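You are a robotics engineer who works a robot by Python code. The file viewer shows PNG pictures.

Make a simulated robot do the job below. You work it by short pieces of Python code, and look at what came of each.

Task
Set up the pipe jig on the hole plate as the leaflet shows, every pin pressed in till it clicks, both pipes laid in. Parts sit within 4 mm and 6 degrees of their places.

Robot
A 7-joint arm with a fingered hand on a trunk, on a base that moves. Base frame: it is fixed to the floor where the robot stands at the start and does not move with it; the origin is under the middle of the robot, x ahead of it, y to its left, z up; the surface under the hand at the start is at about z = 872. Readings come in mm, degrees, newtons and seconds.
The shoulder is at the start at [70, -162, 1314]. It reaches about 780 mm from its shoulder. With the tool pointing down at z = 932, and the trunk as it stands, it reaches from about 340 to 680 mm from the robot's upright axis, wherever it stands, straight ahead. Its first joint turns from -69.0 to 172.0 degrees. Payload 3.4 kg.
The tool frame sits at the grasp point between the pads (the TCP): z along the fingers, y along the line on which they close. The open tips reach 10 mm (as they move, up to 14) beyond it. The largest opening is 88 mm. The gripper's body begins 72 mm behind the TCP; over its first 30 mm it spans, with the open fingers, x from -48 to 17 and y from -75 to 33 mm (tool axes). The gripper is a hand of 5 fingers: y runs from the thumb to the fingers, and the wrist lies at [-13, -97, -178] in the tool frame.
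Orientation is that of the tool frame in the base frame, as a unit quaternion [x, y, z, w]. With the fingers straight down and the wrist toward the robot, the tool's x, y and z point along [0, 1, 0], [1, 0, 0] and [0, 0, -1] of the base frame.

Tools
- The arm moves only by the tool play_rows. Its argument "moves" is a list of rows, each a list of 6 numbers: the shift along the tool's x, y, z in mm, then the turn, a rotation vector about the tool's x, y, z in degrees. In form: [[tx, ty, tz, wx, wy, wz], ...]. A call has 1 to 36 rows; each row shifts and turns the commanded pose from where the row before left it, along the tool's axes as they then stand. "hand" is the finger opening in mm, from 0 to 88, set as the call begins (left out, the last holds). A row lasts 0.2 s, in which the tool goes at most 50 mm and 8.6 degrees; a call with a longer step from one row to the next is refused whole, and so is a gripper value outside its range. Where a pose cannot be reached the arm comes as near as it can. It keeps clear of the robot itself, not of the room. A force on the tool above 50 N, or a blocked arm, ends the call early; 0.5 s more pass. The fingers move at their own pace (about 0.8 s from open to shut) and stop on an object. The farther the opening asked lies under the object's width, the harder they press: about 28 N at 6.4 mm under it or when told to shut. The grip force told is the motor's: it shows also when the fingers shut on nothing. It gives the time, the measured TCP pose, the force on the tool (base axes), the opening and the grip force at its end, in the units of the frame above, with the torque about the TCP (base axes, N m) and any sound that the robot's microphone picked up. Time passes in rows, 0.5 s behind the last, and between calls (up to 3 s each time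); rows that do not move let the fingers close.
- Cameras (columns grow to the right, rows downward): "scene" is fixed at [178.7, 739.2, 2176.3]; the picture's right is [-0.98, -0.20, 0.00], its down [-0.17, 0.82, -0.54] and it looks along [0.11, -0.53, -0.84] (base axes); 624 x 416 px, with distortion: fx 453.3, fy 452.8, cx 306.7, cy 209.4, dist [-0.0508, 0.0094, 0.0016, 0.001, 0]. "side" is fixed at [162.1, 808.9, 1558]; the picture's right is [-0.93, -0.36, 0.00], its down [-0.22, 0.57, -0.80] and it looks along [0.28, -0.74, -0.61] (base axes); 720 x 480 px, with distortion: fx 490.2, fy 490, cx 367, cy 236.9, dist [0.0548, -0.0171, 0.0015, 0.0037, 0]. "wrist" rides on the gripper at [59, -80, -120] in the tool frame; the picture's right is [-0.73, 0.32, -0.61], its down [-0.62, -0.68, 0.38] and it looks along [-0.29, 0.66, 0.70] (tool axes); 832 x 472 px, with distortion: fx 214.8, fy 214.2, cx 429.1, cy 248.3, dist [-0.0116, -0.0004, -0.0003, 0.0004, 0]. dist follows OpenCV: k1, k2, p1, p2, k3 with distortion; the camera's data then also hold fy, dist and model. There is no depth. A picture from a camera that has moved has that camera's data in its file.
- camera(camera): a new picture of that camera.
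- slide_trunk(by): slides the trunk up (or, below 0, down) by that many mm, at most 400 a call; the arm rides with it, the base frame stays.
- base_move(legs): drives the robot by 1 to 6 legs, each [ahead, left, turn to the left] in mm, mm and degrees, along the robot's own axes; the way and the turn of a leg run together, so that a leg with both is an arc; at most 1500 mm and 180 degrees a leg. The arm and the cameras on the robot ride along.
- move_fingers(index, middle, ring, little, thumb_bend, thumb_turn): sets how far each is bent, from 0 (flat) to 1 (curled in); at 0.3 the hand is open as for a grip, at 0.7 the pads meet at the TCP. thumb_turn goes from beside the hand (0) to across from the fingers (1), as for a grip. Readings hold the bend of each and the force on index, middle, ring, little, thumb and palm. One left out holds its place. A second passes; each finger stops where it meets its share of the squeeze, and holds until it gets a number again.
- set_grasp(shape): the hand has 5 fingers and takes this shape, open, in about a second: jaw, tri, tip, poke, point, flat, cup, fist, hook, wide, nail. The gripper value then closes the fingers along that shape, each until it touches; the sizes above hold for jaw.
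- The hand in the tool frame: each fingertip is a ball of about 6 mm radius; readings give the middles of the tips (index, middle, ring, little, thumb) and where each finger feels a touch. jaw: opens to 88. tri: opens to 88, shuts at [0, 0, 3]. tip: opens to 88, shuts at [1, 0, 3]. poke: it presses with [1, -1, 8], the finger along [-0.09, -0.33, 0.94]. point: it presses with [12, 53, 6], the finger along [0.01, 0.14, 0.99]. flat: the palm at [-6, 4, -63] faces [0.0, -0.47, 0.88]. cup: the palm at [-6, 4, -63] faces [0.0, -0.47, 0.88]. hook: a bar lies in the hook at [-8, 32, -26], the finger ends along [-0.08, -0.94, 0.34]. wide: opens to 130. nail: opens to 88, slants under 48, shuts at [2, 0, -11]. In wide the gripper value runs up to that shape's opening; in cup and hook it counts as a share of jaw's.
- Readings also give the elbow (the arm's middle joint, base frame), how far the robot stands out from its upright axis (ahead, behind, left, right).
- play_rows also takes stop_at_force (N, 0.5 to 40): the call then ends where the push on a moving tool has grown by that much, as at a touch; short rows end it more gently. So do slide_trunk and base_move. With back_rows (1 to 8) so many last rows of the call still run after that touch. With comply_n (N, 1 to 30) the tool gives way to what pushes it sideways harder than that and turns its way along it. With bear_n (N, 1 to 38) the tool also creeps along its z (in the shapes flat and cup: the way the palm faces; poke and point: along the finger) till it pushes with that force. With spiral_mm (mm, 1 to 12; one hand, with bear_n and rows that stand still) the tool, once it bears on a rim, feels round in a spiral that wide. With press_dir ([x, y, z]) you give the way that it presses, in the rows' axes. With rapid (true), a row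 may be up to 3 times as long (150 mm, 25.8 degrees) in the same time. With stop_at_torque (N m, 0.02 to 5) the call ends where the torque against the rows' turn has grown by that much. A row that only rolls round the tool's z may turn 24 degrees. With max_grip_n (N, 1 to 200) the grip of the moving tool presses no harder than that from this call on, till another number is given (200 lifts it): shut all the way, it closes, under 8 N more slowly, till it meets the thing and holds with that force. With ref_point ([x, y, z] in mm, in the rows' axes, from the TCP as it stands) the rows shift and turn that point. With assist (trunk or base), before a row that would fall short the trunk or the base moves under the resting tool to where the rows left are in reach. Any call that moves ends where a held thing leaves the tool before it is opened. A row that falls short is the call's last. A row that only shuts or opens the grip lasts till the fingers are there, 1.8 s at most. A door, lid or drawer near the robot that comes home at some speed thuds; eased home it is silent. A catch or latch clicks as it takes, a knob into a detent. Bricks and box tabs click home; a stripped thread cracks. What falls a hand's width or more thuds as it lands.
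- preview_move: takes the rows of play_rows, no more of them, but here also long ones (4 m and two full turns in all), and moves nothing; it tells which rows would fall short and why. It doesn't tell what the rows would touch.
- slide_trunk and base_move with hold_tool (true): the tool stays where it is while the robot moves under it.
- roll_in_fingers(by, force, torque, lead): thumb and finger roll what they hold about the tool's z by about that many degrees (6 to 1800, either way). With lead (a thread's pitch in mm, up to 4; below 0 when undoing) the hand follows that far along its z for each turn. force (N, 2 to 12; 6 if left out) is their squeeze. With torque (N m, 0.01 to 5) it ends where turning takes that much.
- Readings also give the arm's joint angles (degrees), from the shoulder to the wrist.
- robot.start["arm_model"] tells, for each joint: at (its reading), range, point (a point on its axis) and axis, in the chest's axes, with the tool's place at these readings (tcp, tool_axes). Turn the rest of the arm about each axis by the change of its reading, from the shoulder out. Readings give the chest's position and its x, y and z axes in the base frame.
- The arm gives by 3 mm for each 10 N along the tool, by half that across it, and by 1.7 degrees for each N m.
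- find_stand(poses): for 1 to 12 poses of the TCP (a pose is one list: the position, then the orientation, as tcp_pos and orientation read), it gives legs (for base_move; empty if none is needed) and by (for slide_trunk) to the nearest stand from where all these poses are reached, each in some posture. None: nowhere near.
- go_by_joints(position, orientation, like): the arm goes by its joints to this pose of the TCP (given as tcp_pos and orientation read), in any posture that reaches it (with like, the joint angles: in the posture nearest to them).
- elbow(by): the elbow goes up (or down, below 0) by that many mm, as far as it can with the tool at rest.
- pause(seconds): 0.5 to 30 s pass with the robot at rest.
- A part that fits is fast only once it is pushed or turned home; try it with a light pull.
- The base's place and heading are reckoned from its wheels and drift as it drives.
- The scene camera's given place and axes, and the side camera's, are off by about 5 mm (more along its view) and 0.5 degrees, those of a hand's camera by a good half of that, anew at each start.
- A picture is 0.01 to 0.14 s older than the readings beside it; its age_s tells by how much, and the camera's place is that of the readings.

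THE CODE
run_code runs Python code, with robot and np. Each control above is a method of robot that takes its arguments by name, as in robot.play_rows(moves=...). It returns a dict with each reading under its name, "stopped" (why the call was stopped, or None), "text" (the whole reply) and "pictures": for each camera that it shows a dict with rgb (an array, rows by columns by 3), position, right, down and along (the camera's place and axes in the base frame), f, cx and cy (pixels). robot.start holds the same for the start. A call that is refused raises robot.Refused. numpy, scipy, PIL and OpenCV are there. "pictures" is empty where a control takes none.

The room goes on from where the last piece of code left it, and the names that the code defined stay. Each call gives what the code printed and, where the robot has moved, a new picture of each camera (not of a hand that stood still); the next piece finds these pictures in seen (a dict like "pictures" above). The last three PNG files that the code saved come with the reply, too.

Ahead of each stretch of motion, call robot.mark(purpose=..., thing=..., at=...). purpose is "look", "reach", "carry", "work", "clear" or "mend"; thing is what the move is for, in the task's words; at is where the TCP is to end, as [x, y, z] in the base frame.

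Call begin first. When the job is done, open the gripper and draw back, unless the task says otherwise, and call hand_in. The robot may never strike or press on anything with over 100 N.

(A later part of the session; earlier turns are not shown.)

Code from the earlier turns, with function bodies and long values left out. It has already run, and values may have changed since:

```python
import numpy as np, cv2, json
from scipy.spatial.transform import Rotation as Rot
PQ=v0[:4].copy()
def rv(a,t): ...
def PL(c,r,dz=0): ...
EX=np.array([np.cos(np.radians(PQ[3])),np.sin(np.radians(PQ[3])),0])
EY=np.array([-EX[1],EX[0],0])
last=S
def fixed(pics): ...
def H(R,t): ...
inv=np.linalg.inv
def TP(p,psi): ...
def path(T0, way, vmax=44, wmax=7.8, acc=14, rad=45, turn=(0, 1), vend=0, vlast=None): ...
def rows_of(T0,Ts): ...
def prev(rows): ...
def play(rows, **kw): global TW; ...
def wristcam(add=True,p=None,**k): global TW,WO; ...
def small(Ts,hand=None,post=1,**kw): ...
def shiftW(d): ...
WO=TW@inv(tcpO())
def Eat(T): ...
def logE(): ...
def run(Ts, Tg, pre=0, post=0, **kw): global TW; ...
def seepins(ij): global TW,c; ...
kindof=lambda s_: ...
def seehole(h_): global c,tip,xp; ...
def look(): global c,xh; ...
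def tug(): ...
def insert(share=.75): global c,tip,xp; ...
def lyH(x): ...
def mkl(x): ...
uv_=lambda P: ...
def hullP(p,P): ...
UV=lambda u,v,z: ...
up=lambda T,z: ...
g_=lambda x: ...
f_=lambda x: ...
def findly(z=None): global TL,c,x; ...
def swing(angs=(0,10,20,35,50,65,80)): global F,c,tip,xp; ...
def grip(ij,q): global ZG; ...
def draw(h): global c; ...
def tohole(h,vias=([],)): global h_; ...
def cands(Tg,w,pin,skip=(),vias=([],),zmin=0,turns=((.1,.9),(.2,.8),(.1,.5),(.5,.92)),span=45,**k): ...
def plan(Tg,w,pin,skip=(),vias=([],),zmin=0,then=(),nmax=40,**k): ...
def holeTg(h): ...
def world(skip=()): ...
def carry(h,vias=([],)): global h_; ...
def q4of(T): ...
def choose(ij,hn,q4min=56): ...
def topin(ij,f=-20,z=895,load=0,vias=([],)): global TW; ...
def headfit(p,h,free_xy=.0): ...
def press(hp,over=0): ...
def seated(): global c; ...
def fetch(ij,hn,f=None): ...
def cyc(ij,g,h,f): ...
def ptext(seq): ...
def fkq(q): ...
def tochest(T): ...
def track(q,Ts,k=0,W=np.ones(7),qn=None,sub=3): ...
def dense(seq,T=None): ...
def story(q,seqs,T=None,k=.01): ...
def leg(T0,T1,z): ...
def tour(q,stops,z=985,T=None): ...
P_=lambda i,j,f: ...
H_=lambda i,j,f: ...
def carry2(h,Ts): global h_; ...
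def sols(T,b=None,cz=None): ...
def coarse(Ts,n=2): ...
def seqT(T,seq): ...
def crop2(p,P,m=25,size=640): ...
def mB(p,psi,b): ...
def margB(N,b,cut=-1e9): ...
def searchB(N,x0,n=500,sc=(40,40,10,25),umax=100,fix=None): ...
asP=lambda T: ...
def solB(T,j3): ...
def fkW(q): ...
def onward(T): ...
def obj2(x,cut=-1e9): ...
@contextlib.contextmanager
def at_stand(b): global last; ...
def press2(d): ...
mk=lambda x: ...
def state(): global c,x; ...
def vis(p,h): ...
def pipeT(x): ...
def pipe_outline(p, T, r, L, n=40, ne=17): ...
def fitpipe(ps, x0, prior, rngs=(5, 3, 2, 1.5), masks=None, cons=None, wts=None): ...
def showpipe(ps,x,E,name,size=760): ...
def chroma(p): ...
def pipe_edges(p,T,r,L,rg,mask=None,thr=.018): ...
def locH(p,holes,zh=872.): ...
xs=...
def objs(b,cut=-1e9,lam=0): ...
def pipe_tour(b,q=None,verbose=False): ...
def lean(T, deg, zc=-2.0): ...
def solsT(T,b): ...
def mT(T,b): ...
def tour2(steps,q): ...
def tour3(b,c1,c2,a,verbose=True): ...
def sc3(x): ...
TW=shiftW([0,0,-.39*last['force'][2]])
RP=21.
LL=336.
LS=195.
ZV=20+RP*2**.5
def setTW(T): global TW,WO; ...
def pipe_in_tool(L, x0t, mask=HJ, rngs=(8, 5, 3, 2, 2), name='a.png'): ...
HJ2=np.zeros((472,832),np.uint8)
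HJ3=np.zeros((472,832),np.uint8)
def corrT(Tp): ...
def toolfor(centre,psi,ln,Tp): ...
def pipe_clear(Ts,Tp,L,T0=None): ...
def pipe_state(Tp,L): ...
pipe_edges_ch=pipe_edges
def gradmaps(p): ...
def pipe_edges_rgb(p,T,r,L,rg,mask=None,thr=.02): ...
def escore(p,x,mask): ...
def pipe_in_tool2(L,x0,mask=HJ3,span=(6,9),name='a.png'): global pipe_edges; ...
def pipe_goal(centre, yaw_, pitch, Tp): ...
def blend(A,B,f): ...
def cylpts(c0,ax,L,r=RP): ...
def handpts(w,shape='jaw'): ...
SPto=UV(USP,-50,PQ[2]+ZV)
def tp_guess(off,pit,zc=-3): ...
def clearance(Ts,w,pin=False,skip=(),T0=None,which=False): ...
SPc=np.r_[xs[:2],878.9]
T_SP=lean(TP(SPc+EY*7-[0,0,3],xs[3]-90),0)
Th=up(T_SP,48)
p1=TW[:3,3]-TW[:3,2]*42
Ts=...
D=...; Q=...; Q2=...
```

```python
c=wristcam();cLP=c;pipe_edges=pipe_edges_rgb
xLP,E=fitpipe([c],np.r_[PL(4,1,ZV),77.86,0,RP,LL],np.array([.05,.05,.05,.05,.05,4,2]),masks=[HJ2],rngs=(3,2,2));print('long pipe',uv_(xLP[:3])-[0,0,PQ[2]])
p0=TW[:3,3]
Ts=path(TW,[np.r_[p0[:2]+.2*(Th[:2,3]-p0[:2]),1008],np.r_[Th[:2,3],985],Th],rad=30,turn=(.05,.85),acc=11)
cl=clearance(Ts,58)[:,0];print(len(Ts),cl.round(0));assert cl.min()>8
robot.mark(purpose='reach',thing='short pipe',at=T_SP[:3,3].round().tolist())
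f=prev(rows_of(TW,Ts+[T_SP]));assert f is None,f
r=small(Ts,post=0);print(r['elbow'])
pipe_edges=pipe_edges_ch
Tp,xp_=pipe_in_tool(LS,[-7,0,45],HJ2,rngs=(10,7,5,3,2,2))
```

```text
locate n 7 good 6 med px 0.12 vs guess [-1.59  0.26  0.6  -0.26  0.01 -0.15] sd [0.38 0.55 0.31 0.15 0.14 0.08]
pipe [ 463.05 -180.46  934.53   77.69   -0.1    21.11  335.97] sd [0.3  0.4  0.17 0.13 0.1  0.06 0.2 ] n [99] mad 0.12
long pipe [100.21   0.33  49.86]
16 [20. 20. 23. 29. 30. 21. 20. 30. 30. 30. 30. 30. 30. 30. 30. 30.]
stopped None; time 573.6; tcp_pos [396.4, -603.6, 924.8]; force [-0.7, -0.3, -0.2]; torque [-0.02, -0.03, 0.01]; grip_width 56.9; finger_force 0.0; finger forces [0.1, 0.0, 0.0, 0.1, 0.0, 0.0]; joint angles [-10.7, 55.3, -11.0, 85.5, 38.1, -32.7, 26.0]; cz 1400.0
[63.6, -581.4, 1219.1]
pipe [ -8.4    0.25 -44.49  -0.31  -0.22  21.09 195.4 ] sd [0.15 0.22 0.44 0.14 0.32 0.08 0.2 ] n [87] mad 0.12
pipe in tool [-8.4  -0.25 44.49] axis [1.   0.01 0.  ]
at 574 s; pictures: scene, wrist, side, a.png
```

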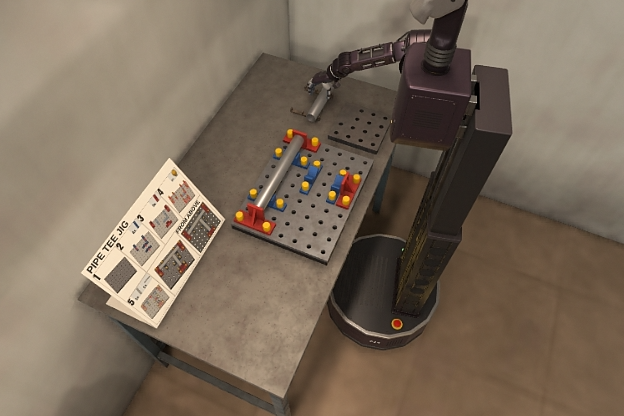

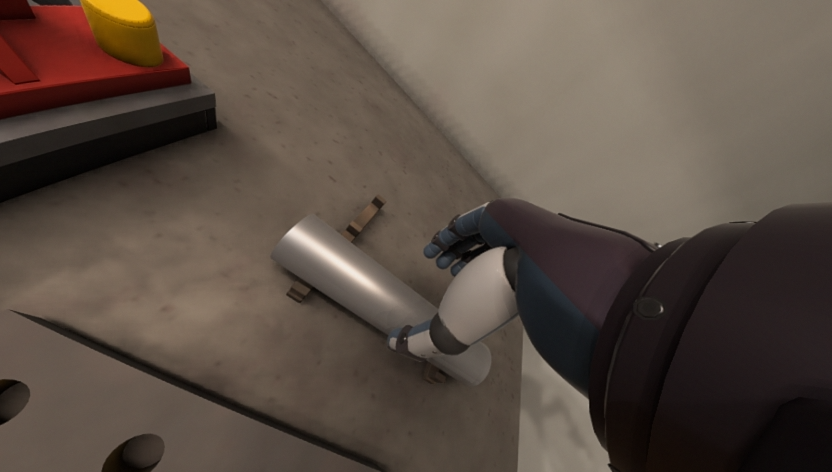

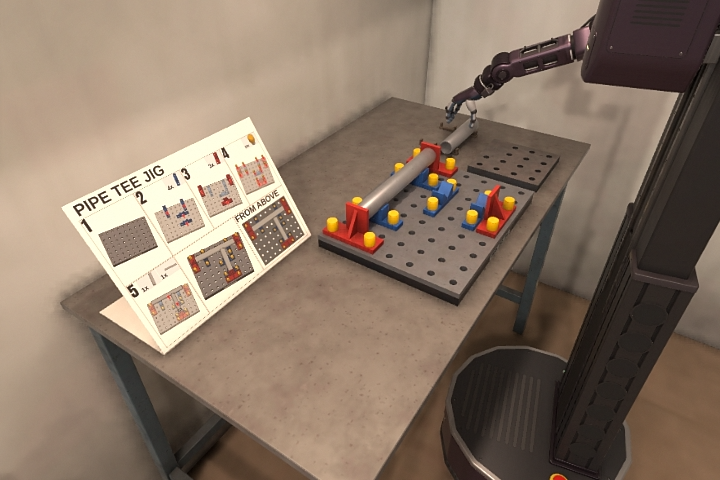

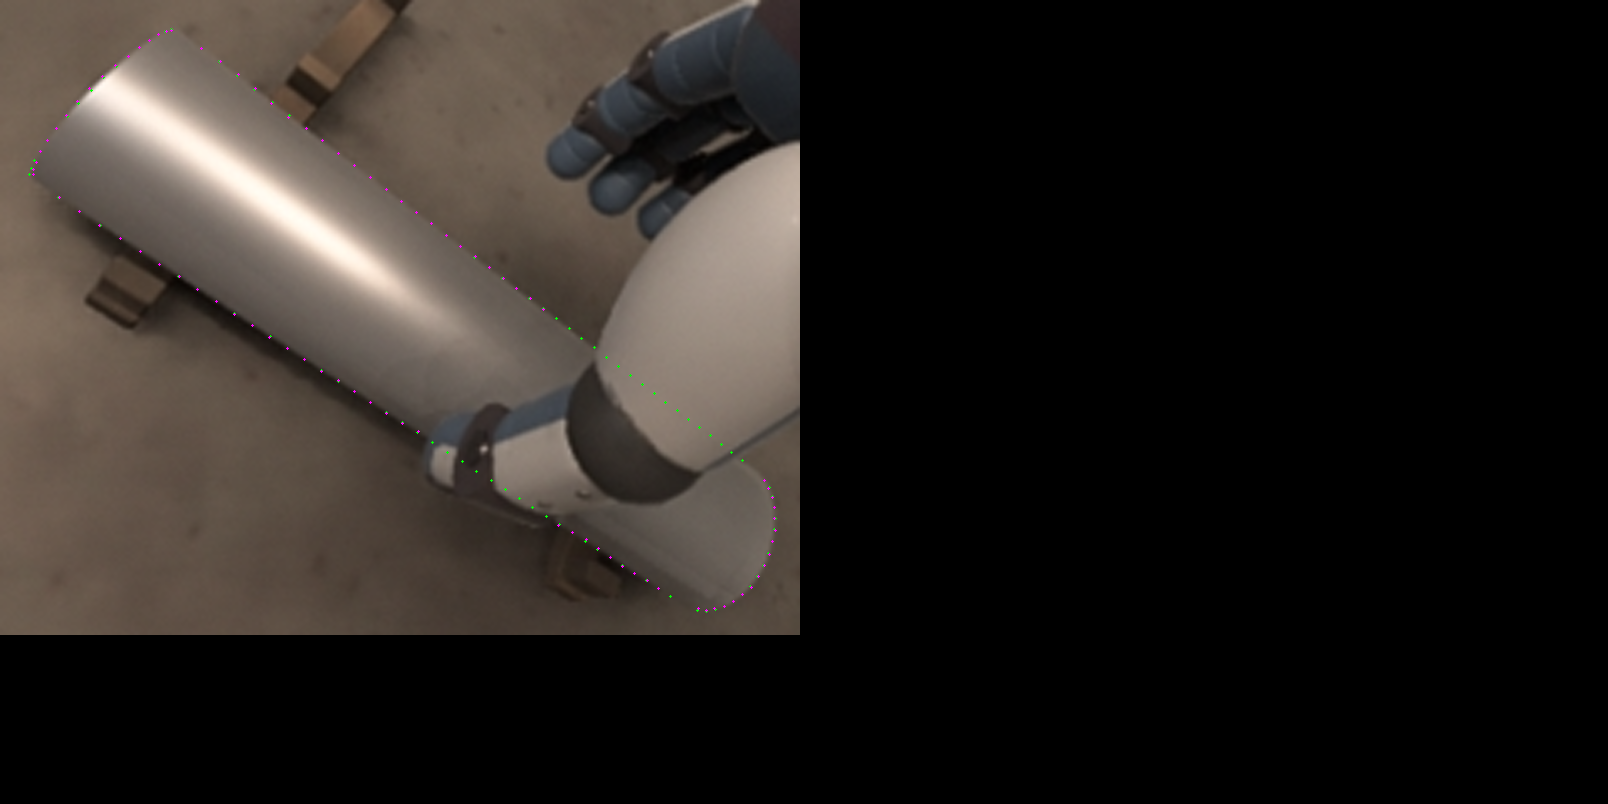

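```python
setTW(H(np.eye(3),SPc-(TW@np.r_[Tp[:3,3],1])[:3])@TW)
G=TW@H(np.eye(3),Tp[:3,3]-[-6.5,0,-4])
r=small(path(TW,[G],acc=12,vmax=22),post=0)
Tp,xp_=pipe_in_tool(LS,[-6.5,0,-4],HJ2,name=None)
assert abs(Tp[1,3])<3 and -9<Tp[0,3]<-4 and -7<Tp[2,3]<-1
r=play([[0]*6]*5,hand=24,max_grip_n=22);print(r['fingertips'])
Tp,xp_=pipe_in_tool(LS,[-6.5,0,-4],HJ3)
```

```text
stopped None; time 574.8; tcp_pos [396.0, -606.5, 875.9]; force [0.8, -0.6, 0.8]; torque [0.01, 0.03, -0.01]; grip_width 56.9; finger_force 0.0; finger forces [0.0, 0.1, 0.0, 0.1, 0.0, 0.0]; joint angles [-4.9, 50.4, -17.1, 73.2, 40.5, -25.4, 19.2]; cz 1400.0
pipe [ -5.17   0.24   4.04  -0.19   0.06  21.12 195.39] sd [0.18 0.22 0.29 0.13 0.23 0.09 0.2 ] n [68] mad 0.11
pipe in tool [-5.17 -0.24 -4.04] axis [ 1.  0. -0.]
stopped None; time 577.3; tcp_pos [395.7, -606.5, 875.5]; force [-0.6, -0.7, -1.4]; torque [0.02, -0.01, 0.03]; grip_width 30.5; finger_force 22.0; finger forces [10.9, 5.6, 3.4, 0.8, 21.0, 0.0]; joint angles [-5.0, 50.4, -17.1, 73.2, 40.5, -25.3, 19.2]; cz 1400.0
  * mean force [-0.33, 0.25, 0.19]
  * touch [[3.4, 19.9, 3.2], [-9.1, 18.5, 2.0], [-23.2, 18.1, -0.2], [-35.9, 18.1, -8.8], [0.1, -21.0, 1.1]]
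[[3.5, 23.3, 3.1], [-9.1, 22.9, 2.0], [-23.1, 23.0, -0.5], [-36.6, 21.4, -11.4], [1.2, -24.2, 2.7]]
pipe [ -5.03  -0.03   4.5   -2.07   0.1   21.08 195.41] sd [0.17 0.2  0.27 0.13 0.2  0.08 0.2 ] n [75] mad 0.12
pipe in tool [-5.03  0.03 -4.5 ] axis [ 1.    0.04 -0.  ]
at 577 s; pictures: scene, wrist, side, a.png
```

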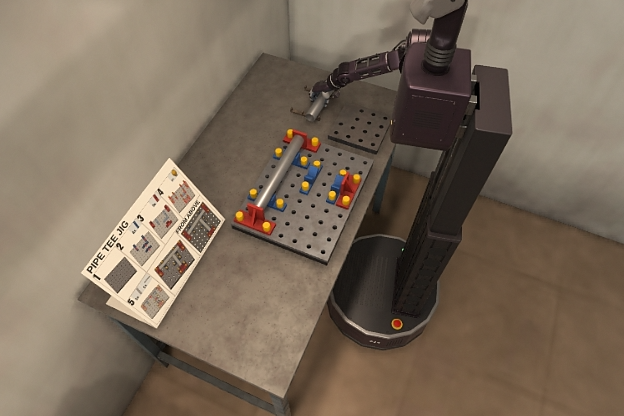

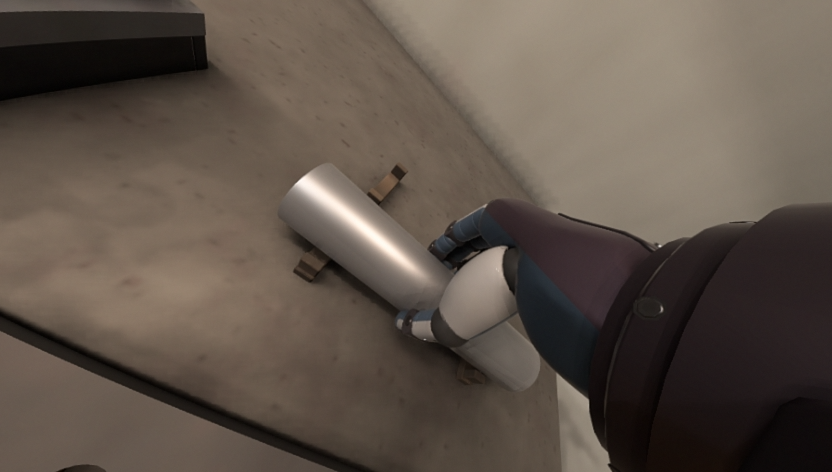

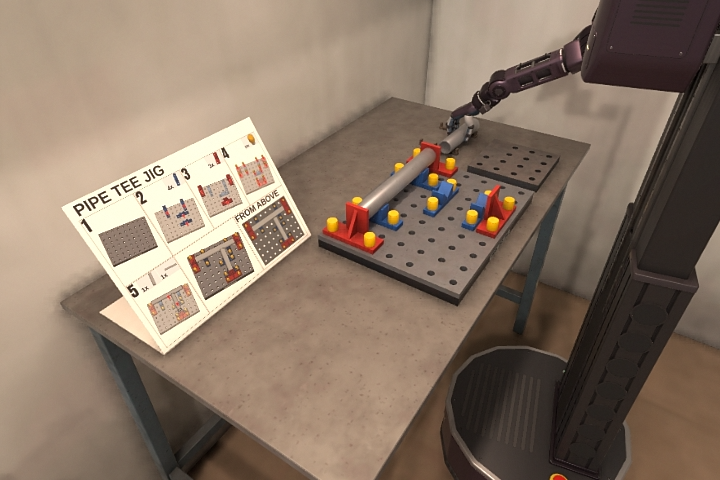

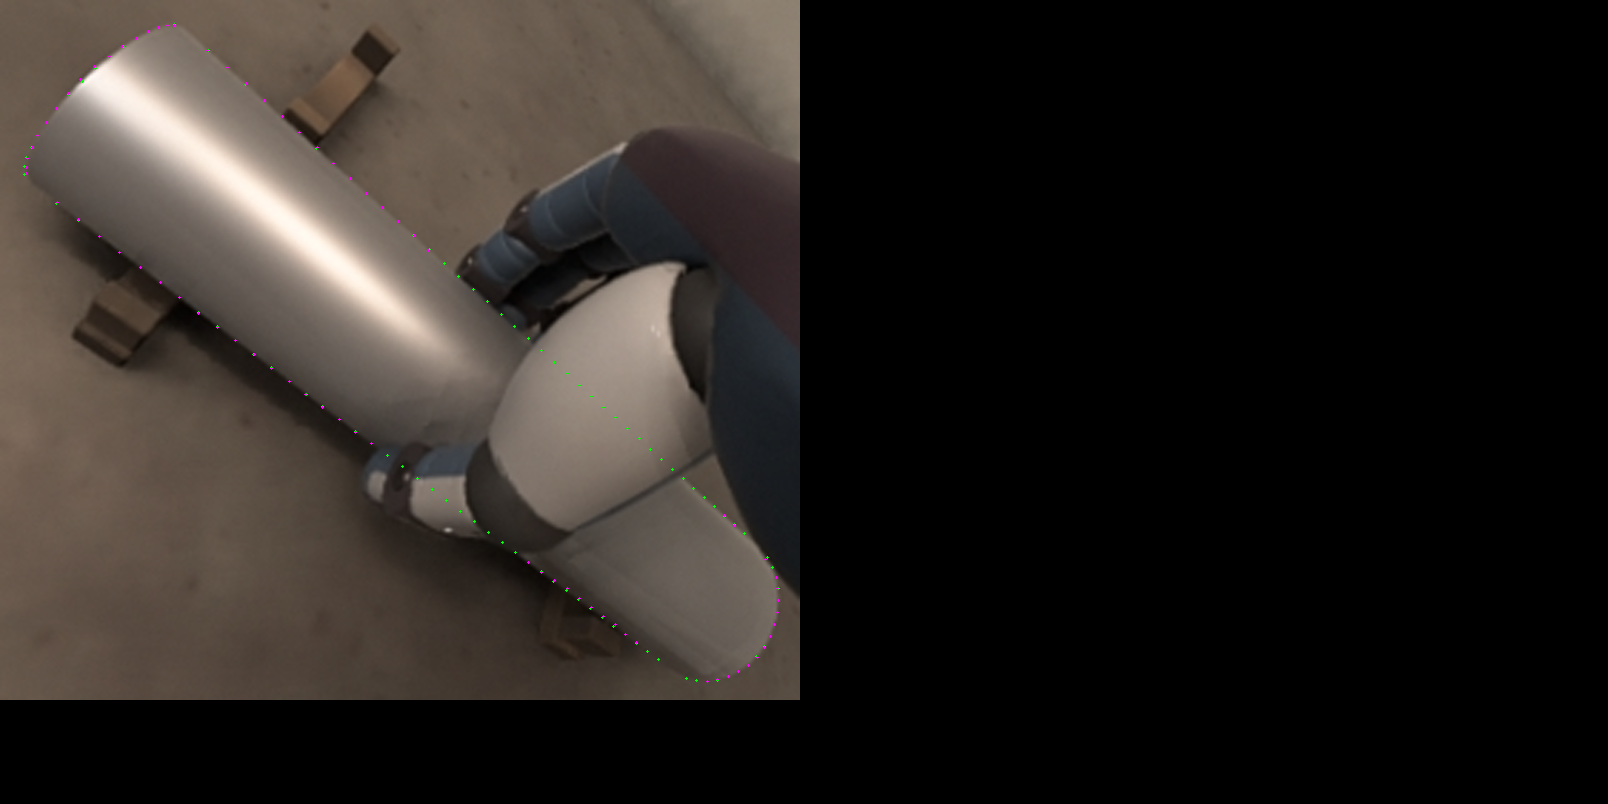

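```python
robot.mark(purpose='carry',thing='short pipe',at=SPto.round().tolist())
r=small([shiftW([0,0,z]) for z in(3,10,23,39,50)],post=0);print(r['fingertips'],r['elbow'])
Tp,xp_=pipe_in_tool2(LS,xp_,span=(5,7))
q=last['joint angles']
for ln in (22,28):
  D=toolfor(SPto+EX*1.5,77.86,ln,Tp);Dh=up(D,64);print(ln,[clearance([D],w_,False,T0=D,which=True) for w_ in(38,54)])
  for via in ([],[np.array([300,-400])],[np.array([400,-400])]):
    for turn in ((0,.6),(0,.85),(.2,.92)):
        Ts=path(TW,[np.r_[TW[:2,3]+.1*(Dh[:2,3]-TW[:2,3]),1012]]+[np.r_[v,1014] for v in via]+[np.r_[Dh[:2,3],1014],Dh],rad=35,turn=turn,vmax=34,acc=7,wmax=6)
        Q=track(q,Ts+dense([D],Dh),.01)
        print('  ',via,turn,len(Ts),Q[len(Ts)-1].round(0),Q[-1].round(0),'min|j6| %.0f'%np.abs(Q[:,5]).min(),'step %.0f'%np.abs(np.diff(Q[:,:7],axis=0)).max())
```

```text
stopped None; time 578.8; tcp_pos [395.9, -605.6, 928.7]; force [-0.1, -0.2, -5.0]; torque [0.04, 0.04, 0.03]; grip_width 30.3; finger_force 22.1; finger forces [11.5, 5.7, 3.3, 1.3, 22.0, 0.0]; joint angles [-11.3, 56.1, -10.6, 86.2, 38.7, -32.9, 26.1]; cz 1399.2
  * touch [[5.7, 18.8, 3.2], [-9.4, 18.9, 2.6], [-23.0, 19.3, 0.5], [-34.8, 18.3, -10.3], [-0.7, -21.2, 0.9]]
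[[5.4, 22.5, 3.0], [-9.1, 22.9, 2.0], [-23.1, 23.0, -0.5], [-36.1, 22.2, -9.8], [-0.1, -24.3, 3.4]] [62.0, -583.2, 1223.5]
coarse [0.14 0.   1.   1.   1.25]
pipe [ -4.66  -0.08   4.46  -1.68   1.4   20.99 195.  ] sd [0.16 0.21 0.27 0.13 0.2  0.08 0.2 ] n [78] mad 0.14
pipe in tool [-4.66  0.08 -4.46] axis [ 1.    0.03 -0.02]
22 [(np.float64(0.6), [0.0, -29.0, -7.0]), (np.float64(0.9), [0.0, -33.0, 3.0])]
   [] (0, 0.6) 27 [ 11.  47. -50. 113.  83. -35. -56.   0.] [ 10.  42. -53.  99.  94. -32. -75.   0.] min|j6| 8 step 33
   [] (0, 0.85) 24 [ 16.  50. -57. 113.  84. -30. -55.   0.] [ 13.  44. -58.  99.  96. -29. -76.   0.] min|j6| 6 step 29
   [] (0.2, 0.92) 25 [ 29.  53. -75. 113.  88. -20. -54.   0.] [ 21.  46. -69.  99. 104. -22. -78.   0.] min|j6| 9 step 18
   [array([ 300, -400])] (0, 0.6) 27 [ 10.  46. -47. 113.  82. -37. -57.   0.] [  9.  41. -51.  99.  93. -33. -75.   0.] min|j6| 6 step 41
   [array([ 300, -400])] (0, 0.85) 24 [  56.   53. -110.  113.  -37.    1.   81.    0.] [ 39.  48. -95.  99. -36.   9.  71.   0.] min|j6| 0 step 16
   [array([ 300, -400])] (0.2, 0.92) 25 [  59.   52. -114.  113.   46.    2.   -1.    0.] [  52.   45. -115.   99.   41.   10.    1.    0.] min|j6| 0 step 23
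   [array([ 400, -400])] (0, 0.6) 27 [ 12.  48. -51. 113.  83. -34. -56.   0.] [ 11.  42. -54.  99.  94. -31. -75.   0.] min|j6| 8 step 30
   [array([ 400, -400])] (0, 0.85) 24 [ 16.  50. -56. 113.  84. -30. -55.   0.] [ 13.  43. -57.  99.  96. -29. -76.   0.] min|j6| 12 step 17
   [array([ 400, -400])] (0.2, 0.92) 25 [ 24.  52. -68. 113.  87. -24. -54.   0.] [ 18.  45. -65.  99. 101. -24. -77.   0.] min|j6| 15 step 14
28 [(np.float64(0.5), [0.0, -30.0, -9.0]), (np.float64(0.8), [0.0, -34.0, 1.0])]
   [] (0, 0.6) 27 [  5.  45. -43. 109.  95. -36. -72.   0.] [  4.  38. -43.  95. 104. -38. -90.   0.] min|j6| 4 step 35
   [] (0, 0.85) 24 [  49.   54. -103.  109.    3.    9.   38.    0.] [ 39.  48. -98.  95.   1.  16.  33.   0.] min|j6| 3 step 40
   [] (0.2, 0.92) 25 [  54.   53. -111.  109.   29.   10.   14.    0.] [  46.   47. -108.   95.   25.   17.   14.    0.] min|j6| 2 step 26
   [array([ 300, -400])] (0, 0.6) 27 [  4.  44. -41. 109.  94. -38. -71.   0.] [  3.  38. -42.  95. 103. -39. -89.   0.] min|j6| 3 step 35
   [array([ 300, -400])] (0, 0.85) 24 [ 39.  55. -90. 109. -38.  11.  75.   0.] [ 27.  47. -80.  95. -34.  19.  63.   0.] min|j6| 2 step 12
   [array([ 300, -400])] (0.2, 0.92) 26 [  49.   54. -104.  109.    6.    9.   35.    0.] [ 40.  48. -99.  95.   4.  16.  31.   0.] min|j6| 0 step 22
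   [array([ 400, -400])] (0, 0.6) 27 [  6.  45. -44. 109.  96. -35. -72.   0.] [  4.  39. -44.  95. 104. -37. -90.   0.] min|j6| 5 step 32
   [array([ 400, -400])] (0, 0.85) 24 [  9.  47. -48. 109.  98. -32. -72.   0.] [  6.  40. -47.  95. 106. -35. -91.   0.] min|j6| 6 step 32
   [array([ 400, -400])] (0.2, 0.92) 25 [ 15.  50. -57. 109. 103. -26. -75.   0.] [  9.  42. -52.  95. 111. -32. -93.   0.] min|j6| 6 step 38
at 579 s; pictures: scene, wrist, side, a.png
```

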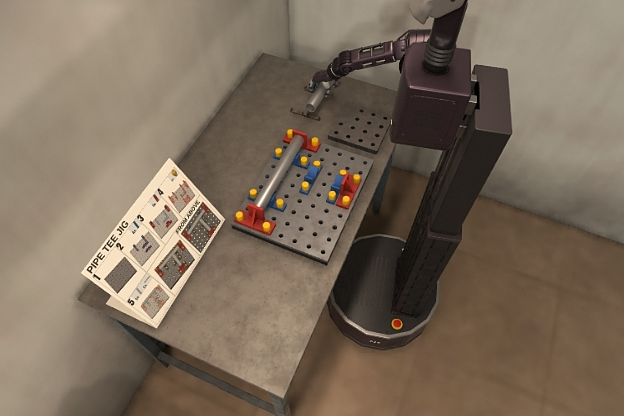

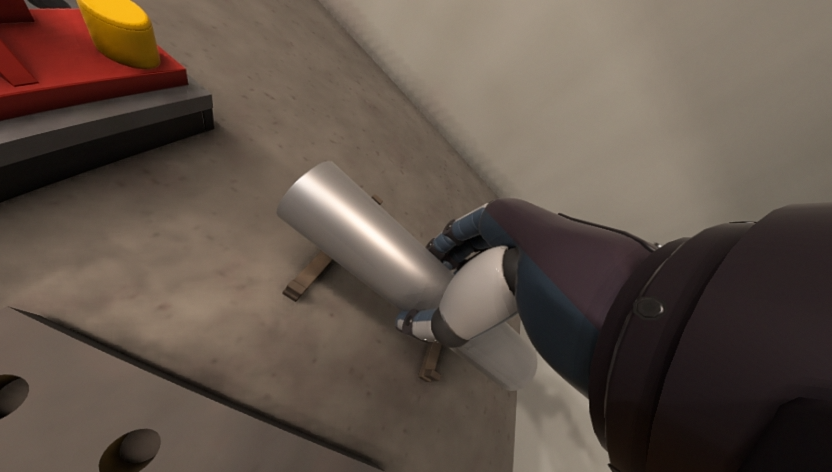

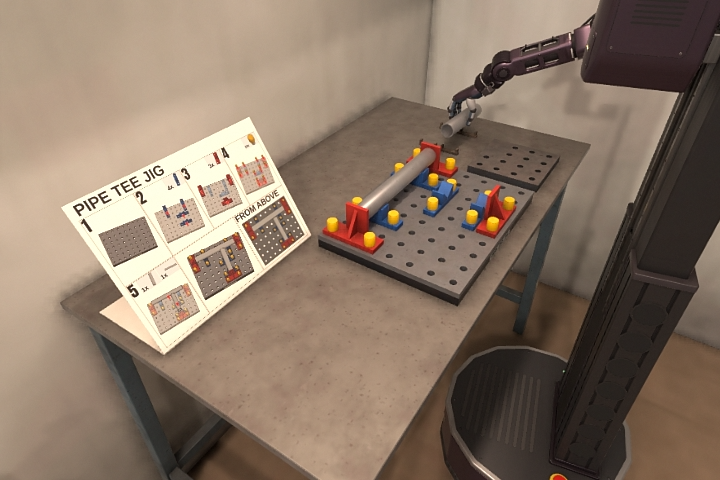

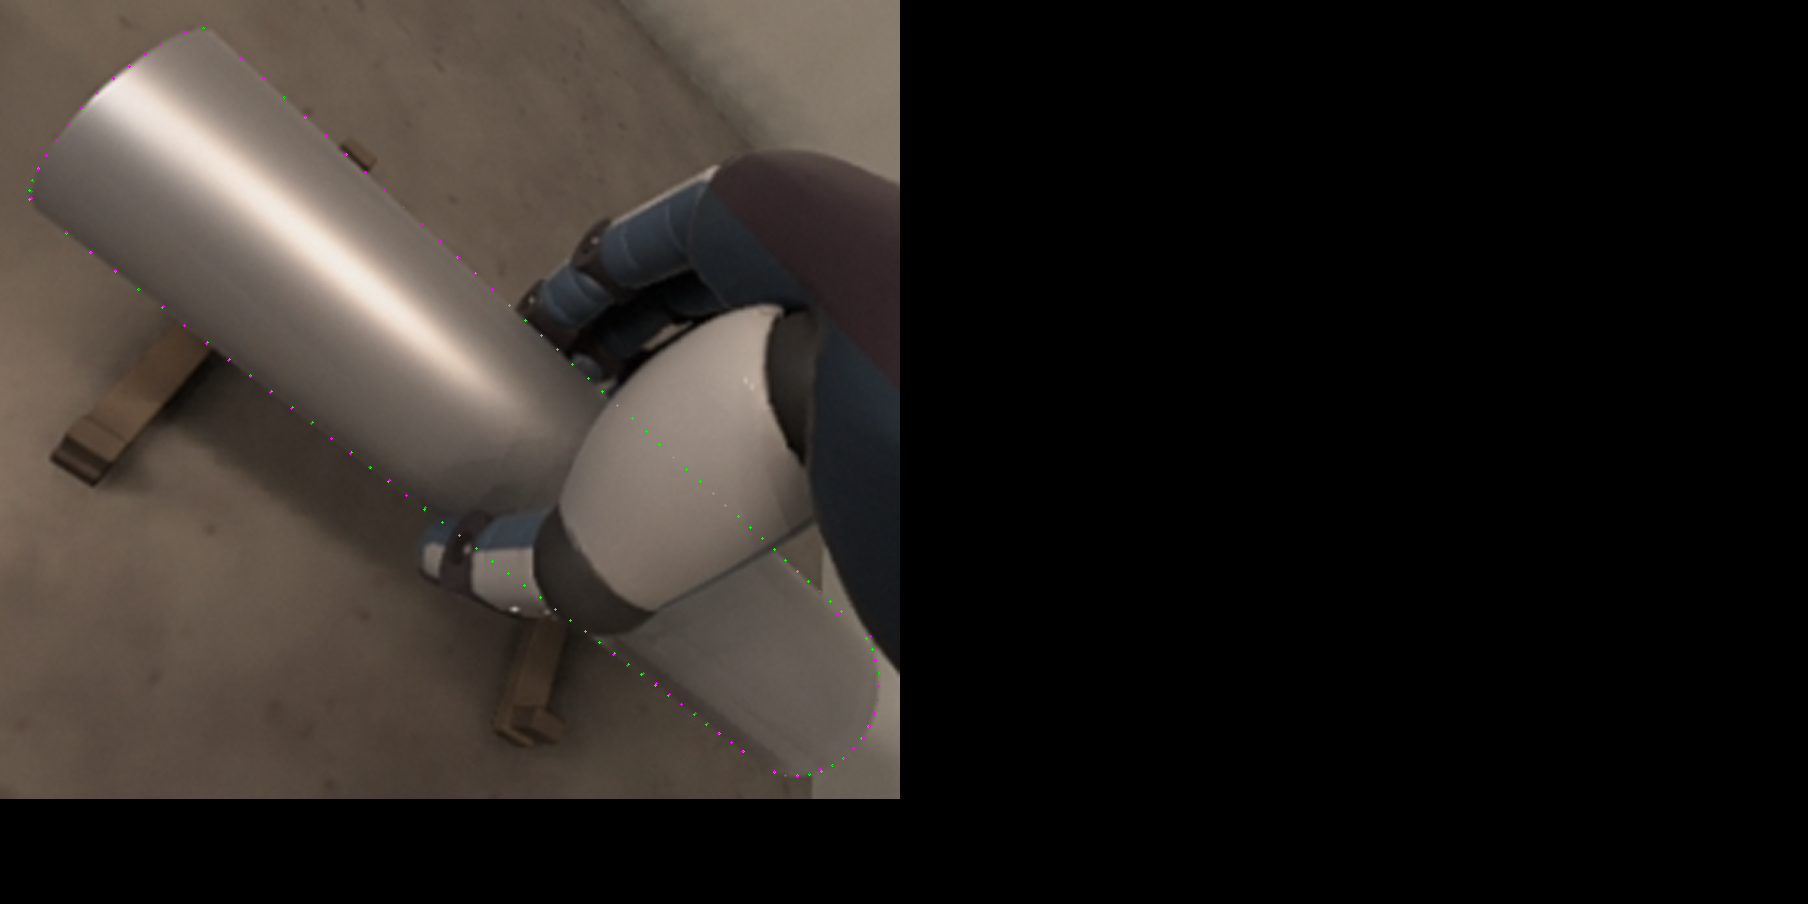

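```python
def carry_path(Dh,via,ty,tl,ln,z=1012):
    Ts=path(TW,[np.r_[TW[:2,3]+.1*(Dh[:2,3]-TW[:2,3]),z]]+[np.r_[v,z+2] for v in via]+[np.r_[Dh[:2,3],z+2],Dh],rad=35,turn=ty,vmax=33,acc=7,wmax=6)
    P=np.array([TW[:3,3]]+[T[:3,3] for T in Ts]);s=np.cumsum(np.linalg.norm(np.diff(P,axis=0),axis=1));s/=s[-1]
    sm=lambda t:(lambda u:.5*u+.5*u*u*(3-2*u))(np.clip((s-t[0])/(t[1]-t[0]),0,1))
    R1=Dh[:3,:3]@rv([1,0,0],np.radians(ln));w=Rot.from_matrix(TW[:3,:3].T@R1).as_rotvec()
    return [H(TW[:3,:3]@Rot.from_rotvec(w*a).as_matrix()@rv([1,0,0],np.radians(-ln*b)),T[:3,3]) for T,a,b in zip(Ts,sm(ty),sm(tl))]
res=[]
for ln in (24,):
  D=toolfor(SPto+EX*1.0,77.86,ln,Tp);Dh=up(D,62)
  for via in ([],[np.array([400,-400])],[np.array([430,-370])]):
    for ty in ((0,.7),(.1,.85),(.25,.92)):
      for tl in ((0,.5),(.3,.9),(.6,.97)):
        Ts=carry_path(Dh,via,ty,tl,ln);Q=track(q,Ts+dense([D],Dh),.01)
        res.append((np.abs(Q[:,5]).min(),np.abs(np.diff(Q[:,:7],axis=0)).max(),len(Ts),via,ty,tl,Q[len(Ts)-1].round(0),Ts))
res.sort(key=lambda r_:-r_[0])
for r_ in res[:8]: print(np.round(r_[:3]),*r_[3:7])
print([clearance([toolfor(SPto-EX*.6,77.86,24,Tp)],w_,False,T0=D,which=True) for w_ in(38,54)])
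```

```text
[28. 11. 25.] [] (0.1, 0.85) (0.6, 0.97) [ 16.  50. -58. 111.  90. -28. -62.   0.]
[27. 10. 25.] [array([ 400, -400])] (0.1, 0.85) (0.6, 0.97) [ 16.  50. -58. 111.  91. -28. -62.   0.]
[27. 10. 25.] [array([ 430, -370])] (0.1, 0.85) (0.6, 0.97) [ 16.  50. -58. 111.  91. -28. -62.   0.]
[27. 11. 25.] [array([ 430, -370])] (0.1, 0.85) (0.3, 0.9) [ 16.  50. -58. 111.  91. -28. -62.   0.]
[27.  9. 26.] [array([ 430, -370])] (0, 0.7) (0.3, 0.9) [ 13.  49. -54. 111.  89. -30. -62.   0.]
[27.  8. 26.] [array([ 430, -370])] (0, 0.7) (0.6, 0.97) [ 14.  49. -55. 111.  90. -29. -62.   0.]
[25.  9. 26.] [array([ 400, -400])] (0, 0.7) (0.3, 0.9) [ 13.  49. -53. 111.  89. -31. -62.   0.]
[25.  8. 26.] [array([ 400, -400])] (0, 0.7) (0.6, 0.97) [ 14.  49. -55. 111.  89. -30. -62.   0.]
[(np.float64(1.4), [0.0, -30.0, -9.0]), (np.float64(1.7), [0.0, -34.0, 1.0])]
at 579 s; pictures: none, as the robot has not moved
```

```python
import inspect
print(TW)
Ts=res[0][7]
print(len(Ts))
R_=np.array(rows_of(TW,Ts+[D]))
print(np.round(R_,1))
```

```text
[[   0.21    0.98    0.    397.43]
 [   0.98   -0.21   -0.   -599.22]
 [  -0.      0.     -1.    924.9 ]
 [   0.      0.      0.      1.  ]]
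25
[[  1.7  -0.7  -3.9   0.    0.    0. ]
 [  4.2  -1.7  -9.9   0.    0.    0. ]
 [  6.8  -2.7 -15.9   0.    0.    0. ]
 [  9.4  -3.7 -21.9  -0.   -0.   -1.5]
 [ 15.2  -5.6 -23.6  -0.1  -0.1  -5.2]
 [ 21.3  -5.6 -10.8  -0.1  -0.1  -5.6]
 [ 21.3  -3.5  -1.5  -0.1  -0.1  -5.7]
 [ 19.8  -1.3  -0.2  -0.1  -0.1  -5.7]
 [ 18.7   0.7  -0.3  -0.1  -0.1  -5.7]
 [ 17.8   2.4  -0.3  -0.1  -0.1  -5.7]
 [ 17.1   4.1  -0.3  -0.1  -0.1  -5.7]
 [ 16.5   5.7  -0.3  -0.1  -0.1  -5.7]
 [ 15.8   7.3  -0.3  -0.1  -0.1  -5.7]
 [ 15.3   9.   -0.3  -0.1  -0.1  -5.7]
 [ 14.7  10.7  -0.4  -0.1  -0.1  -5.7]
 [ 14.2  12.7  -0.4  -1.6  -0.   -5.7]
 [ 13.7  14.9  -0.   -2.6   0.2  -5.7]
 [ 13.4  17.9   0.8  -3.5   0.5  -5.6]
 [ 13.6  22.3   2.4  -4.6   0.9  -5.6]
 [ 12.8  26.3   5.   -5.1   1.1  -4.7]
 [  8.8  22.3   6.4  -3.7   0.   -0.1]
 [  6.9  16.3   8.   -2.3   0.    0. ]
 [  4.4   7.3  10.8  -1.    0.   -0. ]
 [  0.6  -2.9   8.3   0.    0.    0. ]
 [  0.1  -1.5   3.3   0.    0.    0. ]
 [  2.1 -25.2  56.6  -0.   -0.    0. ]]
at 579 s; pictures: none, as the robot has not moved
```

```python
print('short',prev(rows_of(TW,Ts+[D])))
print('pipe clear',pipe_clear(Ts,Tp,LS).round(0))
print('hand clear',clearance(Ts,42,False)[:,0].round(0))
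print(D.round(2),Dh.round(2))
print(np.round(uv_(Ts[-1][:3,3]),1))
```

```text
short None
pipe clear [49. 49. 49. 49. 49. 49. 49. 49. 49. 49. 49. 49. 49. 49. 48. 40. 35. 34. 35. 42. 36. 33. 25. 16. 13.]
hand clear [30. 30. 30. 30. 30. 30. 30. 30. 30. 30. 30. 30. 30. 30. 30. 30. 30. 30. 30. 30. 30. 30. 30. 30. 30.]
[[  -0.98    0.16    0.11  331.14]
 [   0.19    0.9     0.39 -201.86]
 [  -0.03    0.41   -0.91  930.11]
 [   0.      0.      0.      1.  ]] [[  -0.98    0.16    0.11  331.14]
 [   0.19    0.9     0.39 -201.86]
 [  -0.03    0.41   -0.91  992.11]
 [   0.      0.      0.      1.  ]]
[-24.2 -48.3 992.1]
at 579 s; pictures: scene, wrist, side
```

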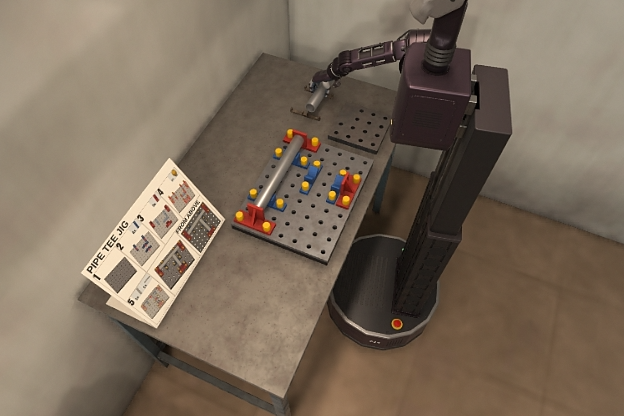

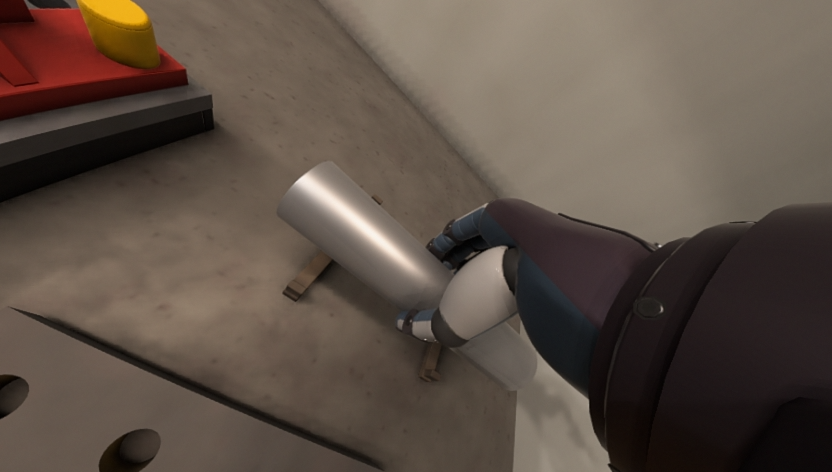

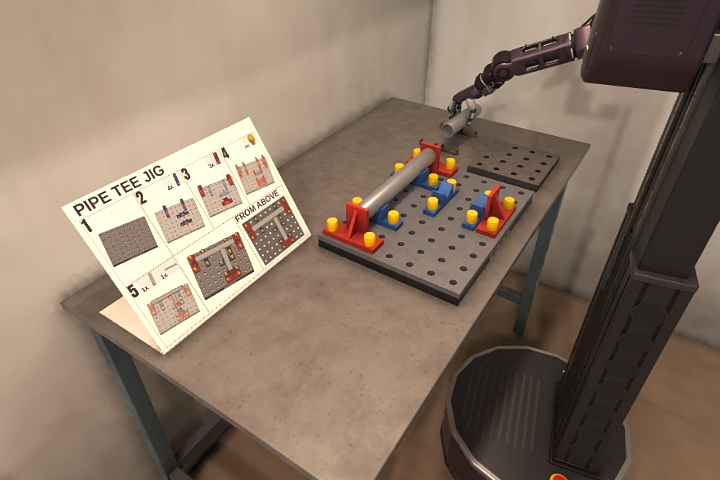

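```python
robot.mark(purpose='carry',thing='short pipe',at=[float(x) for x in (inv(WO)@D)[:3,3]])
r=small(Ts,post=1)
c=wristcam(win=26);print(c.get('n'),c.get('rms'))
Tp,xp_=pipe_in_tool2(LS,xp_)
print(xp_.round(2))
pipe_state(Tp,LS)
```

```text
stopped None; time 584.8; tcp_pos [330.5, -208.3, 994.1]; force [-0.3, 0.2, -5.0]; torque [0.02, 0.02, 0.0]; grip_width 30.5; finger_force 22.4; finger forces [10.1, 5.8, 2.2, 0.6, 20.7, 0.1]; joint angles [6.9, 46.0, -44.2, 111.4, 87.3, -37.0, -63.0]; cz 1400.2
  * touch [[4.2, 17.8, 2.1], [-9.1, 18.3, 1.3], [-22.5, 18.1, 0.0], [-35.4, 15.5, -7.5], [0.1, -21.9, 1.8]]
locate n 6 good 6 med px 0.08 vs guess [ 0.03  1.45 -2.28  0.34 -0.06  0.15] sd [0.81 0.62 0.29 0.13 0.18 0.1 ]
6 None
coarse [ 0.18  0.    1.   -2.25  3.75]
pipe [ -5.41   0.53   5.37  -3.33   5.79  20.95 195.02] sd [0.13 0.2  0.24 0.11 0.15 0.07 0.2 ] n [80] mad 0.11
pipe in tool [-5.41 -0.53 -5.37] axis [ 0.99  0.06 -0.1 ]
[ -5.41   0.53   5.37  -3.33   5.79  20.95 195.02]
ends (u,v,height) [-116.5  -54.   120.8] [ 77.8 -52.2 104.3] centre [-19.3 -53.1 112.6]
at 585 s; pictures: scene, wrist, side, a.png
```

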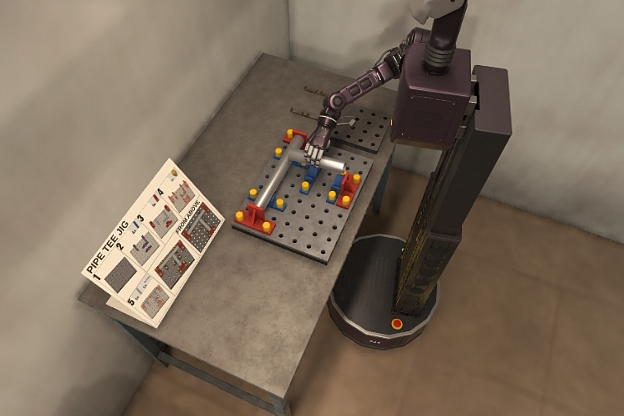

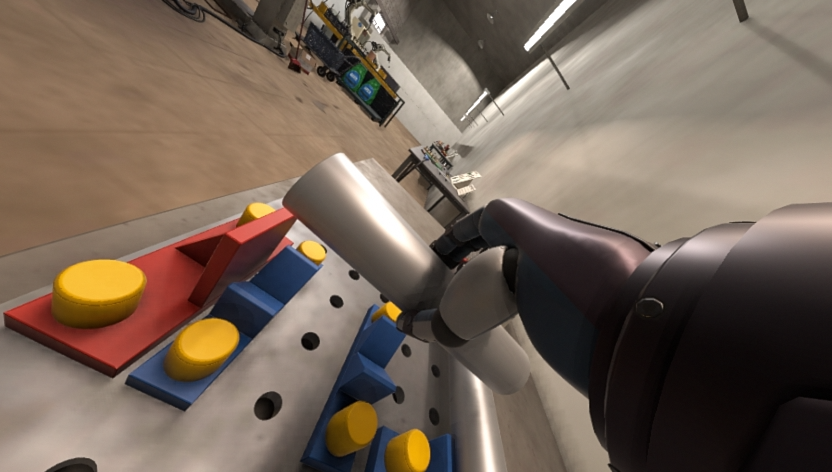

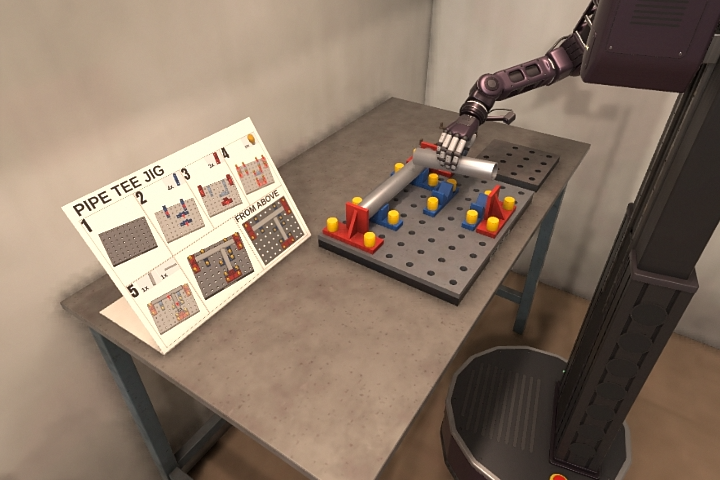

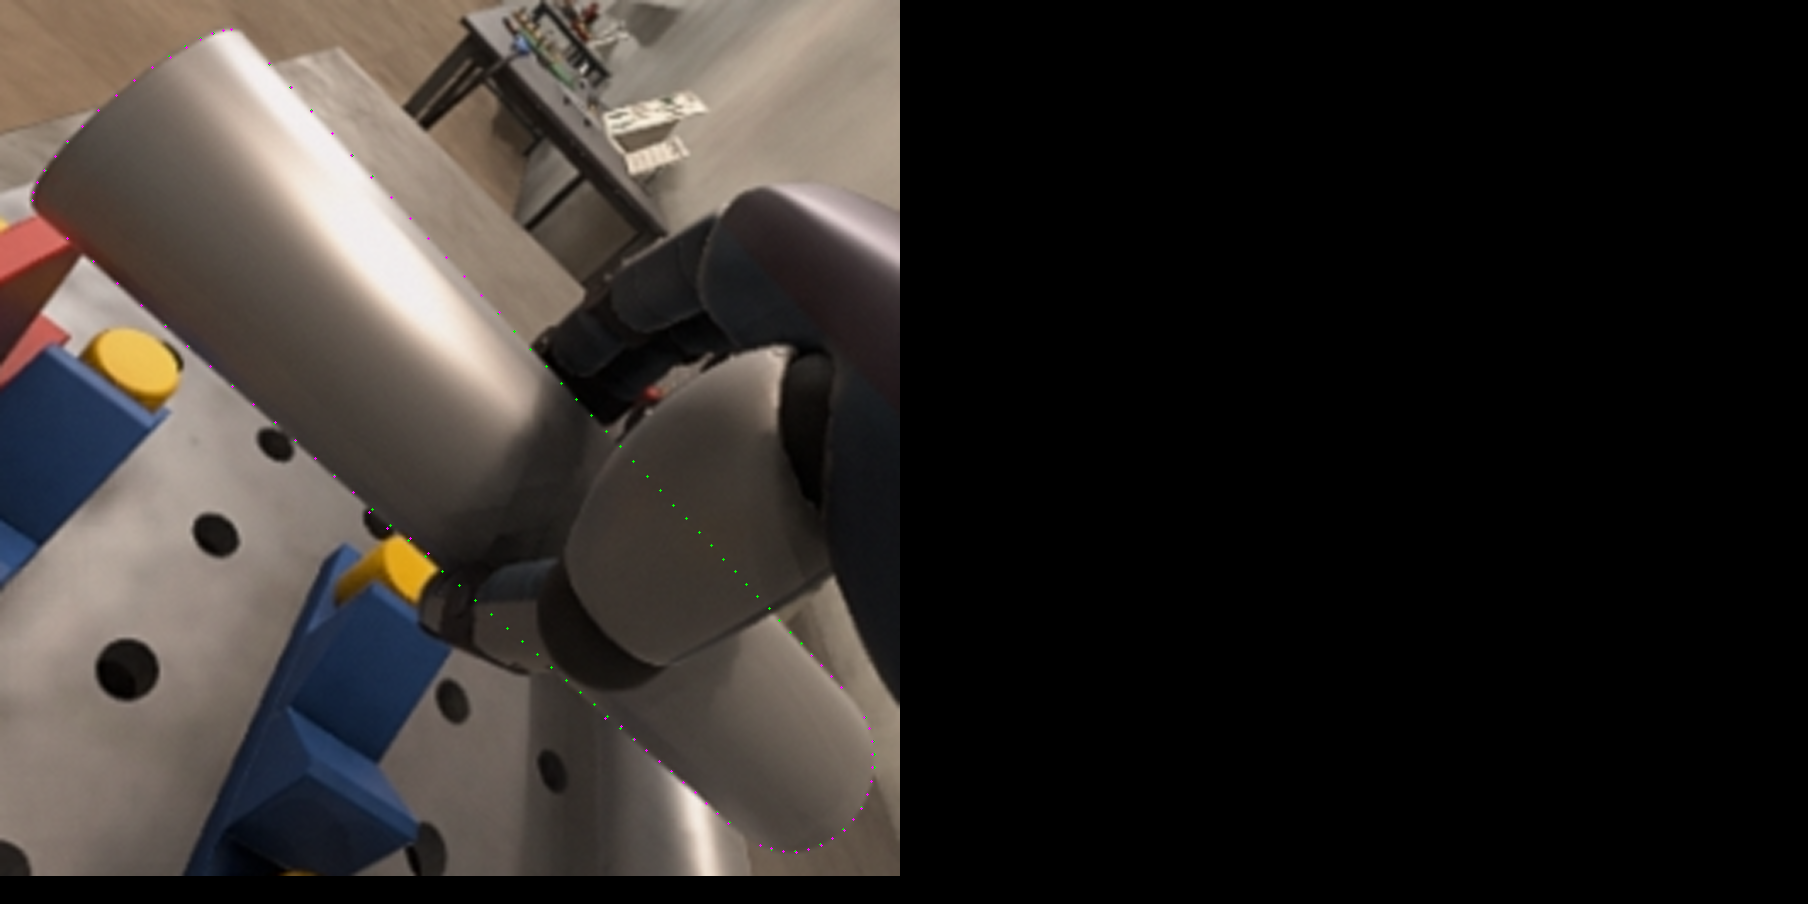

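```python
print(SPto,uv_(SPto))
G=pipe_goal(SPto,167.86,0,Tp)
print(G.round(2),uv_(G[:3,3]))
for du in (-1.5,-.6,0,1,2):
    g=shiftW(G,EX*du) if False else H(G[:3,:3],G[:3,3]+EX*du)
    print(du,clearance([g],40,False,T0=up(g,25),which=True),clearance([g],56,False,T0=g,which=True))
F=fixed(seen)
print(type(F), list(F.keys()) if isinstance(F,dict) else len(F))
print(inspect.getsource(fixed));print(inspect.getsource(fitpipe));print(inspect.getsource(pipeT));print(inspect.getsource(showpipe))
```

```text
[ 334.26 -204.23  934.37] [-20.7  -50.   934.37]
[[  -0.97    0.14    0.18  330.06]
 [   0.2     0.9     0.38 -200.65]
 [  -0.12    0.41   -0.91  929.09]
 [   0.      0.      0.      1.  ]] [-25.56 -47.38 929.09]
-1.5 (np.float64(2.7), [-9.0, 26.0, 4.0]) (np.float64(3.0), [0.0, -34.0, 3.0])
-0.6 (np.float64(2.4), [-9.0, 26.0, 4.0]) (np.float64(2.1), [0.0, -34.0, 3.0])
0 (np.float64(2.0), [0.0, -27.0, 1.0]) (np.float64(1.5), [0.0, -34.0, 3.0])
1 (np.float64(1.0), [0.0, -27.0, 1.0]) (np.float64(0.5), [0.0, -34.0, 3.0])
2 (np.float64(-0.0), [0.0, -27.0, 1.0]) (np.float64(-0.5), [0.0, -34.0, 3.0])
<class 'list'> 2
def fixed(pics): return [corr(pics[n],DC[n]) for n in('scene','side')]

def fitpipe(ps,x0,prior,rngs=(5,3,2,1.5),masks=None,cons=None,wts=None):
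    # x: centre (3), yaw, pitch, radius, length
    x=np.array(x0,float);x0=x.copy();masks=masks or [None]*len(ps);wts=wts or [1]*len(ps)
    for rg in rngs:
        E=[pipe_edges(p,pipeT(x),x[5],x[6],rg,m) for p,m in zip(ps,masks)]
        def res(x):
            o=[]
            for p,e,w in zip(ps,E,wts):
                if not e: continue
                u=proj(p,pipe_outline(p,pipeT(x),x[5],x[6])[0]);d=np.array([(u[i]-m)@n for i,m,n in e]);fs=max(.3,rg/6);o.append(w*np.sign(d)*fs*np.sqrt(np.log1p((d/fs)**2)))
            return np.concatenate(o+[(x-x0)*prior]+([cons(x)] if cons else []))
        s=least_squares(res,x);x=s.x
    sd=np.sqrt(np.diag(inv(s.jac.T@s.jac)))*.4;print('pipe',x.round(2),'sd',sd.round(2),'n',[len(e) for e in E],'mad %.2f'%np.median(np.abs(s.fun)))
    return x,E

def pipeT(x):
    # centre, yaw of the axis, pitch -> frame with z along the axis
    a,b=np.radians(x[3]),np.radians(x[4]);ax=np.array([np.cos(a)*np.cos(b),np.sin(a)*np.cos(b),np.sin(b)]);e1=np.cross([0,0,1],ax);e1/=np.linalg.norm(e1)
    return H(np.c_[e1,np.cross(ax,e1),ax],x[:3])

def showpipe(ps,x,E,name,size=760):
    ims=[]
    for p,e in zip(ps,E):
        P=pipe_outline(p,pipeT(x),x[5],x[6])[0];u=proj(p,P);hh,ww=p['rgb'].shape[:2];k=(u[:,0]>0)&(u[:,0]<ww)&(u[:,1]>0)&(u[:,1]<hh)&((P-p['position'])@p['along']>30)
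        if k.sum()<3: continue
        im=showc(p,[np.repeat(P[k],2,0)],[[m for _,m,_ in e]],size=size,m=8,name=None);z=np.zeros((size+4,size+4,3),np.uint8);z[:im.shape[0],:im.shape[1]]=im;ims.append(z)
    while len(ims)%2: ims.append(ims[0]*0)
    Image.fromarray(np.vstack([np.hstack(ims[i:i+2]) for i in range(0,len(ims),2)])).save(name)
at 585 s; pictures: none, as the robot has not moved
```

```python
W_=TW@corrT(Tp);a=-W_[:3,0]
x0=np.r_[W_[:3,3],np.degrees(np.arctan2(a[1],a[0])),np.degrees(np.arcsin(a[2])),RP,LS];print(x0.round(2))
pipe_edges=pipe_edges_rgb
x,E=fitpipe(F,x0,np.array([.05,.05,.05,.05,.05,4,2]),rngs=(2.5,2,1.5,1.5))
print(uv_(x[:3])-[0,0,PQ[2]],uv_(x0[:3])-[0,0,PQ[2]])
showpipe(F,x,E,'a.png',size=800)
```

```text
[ 334.96 -207.52  997.24  -11.61   -4.86   21.    195.  ]
pipe [ 334.74 -205.46  999.28  -11.88   -5.05   21.08  195.03] sd [0.24 0.67 0.47 0.47 0.33 0.08 0.19] n [78, 106] mad 0.21
[-19.97 -51.1  114.6 ] [-19.32 -53.06 112.57]
at 585 s; pictures: a.png
```

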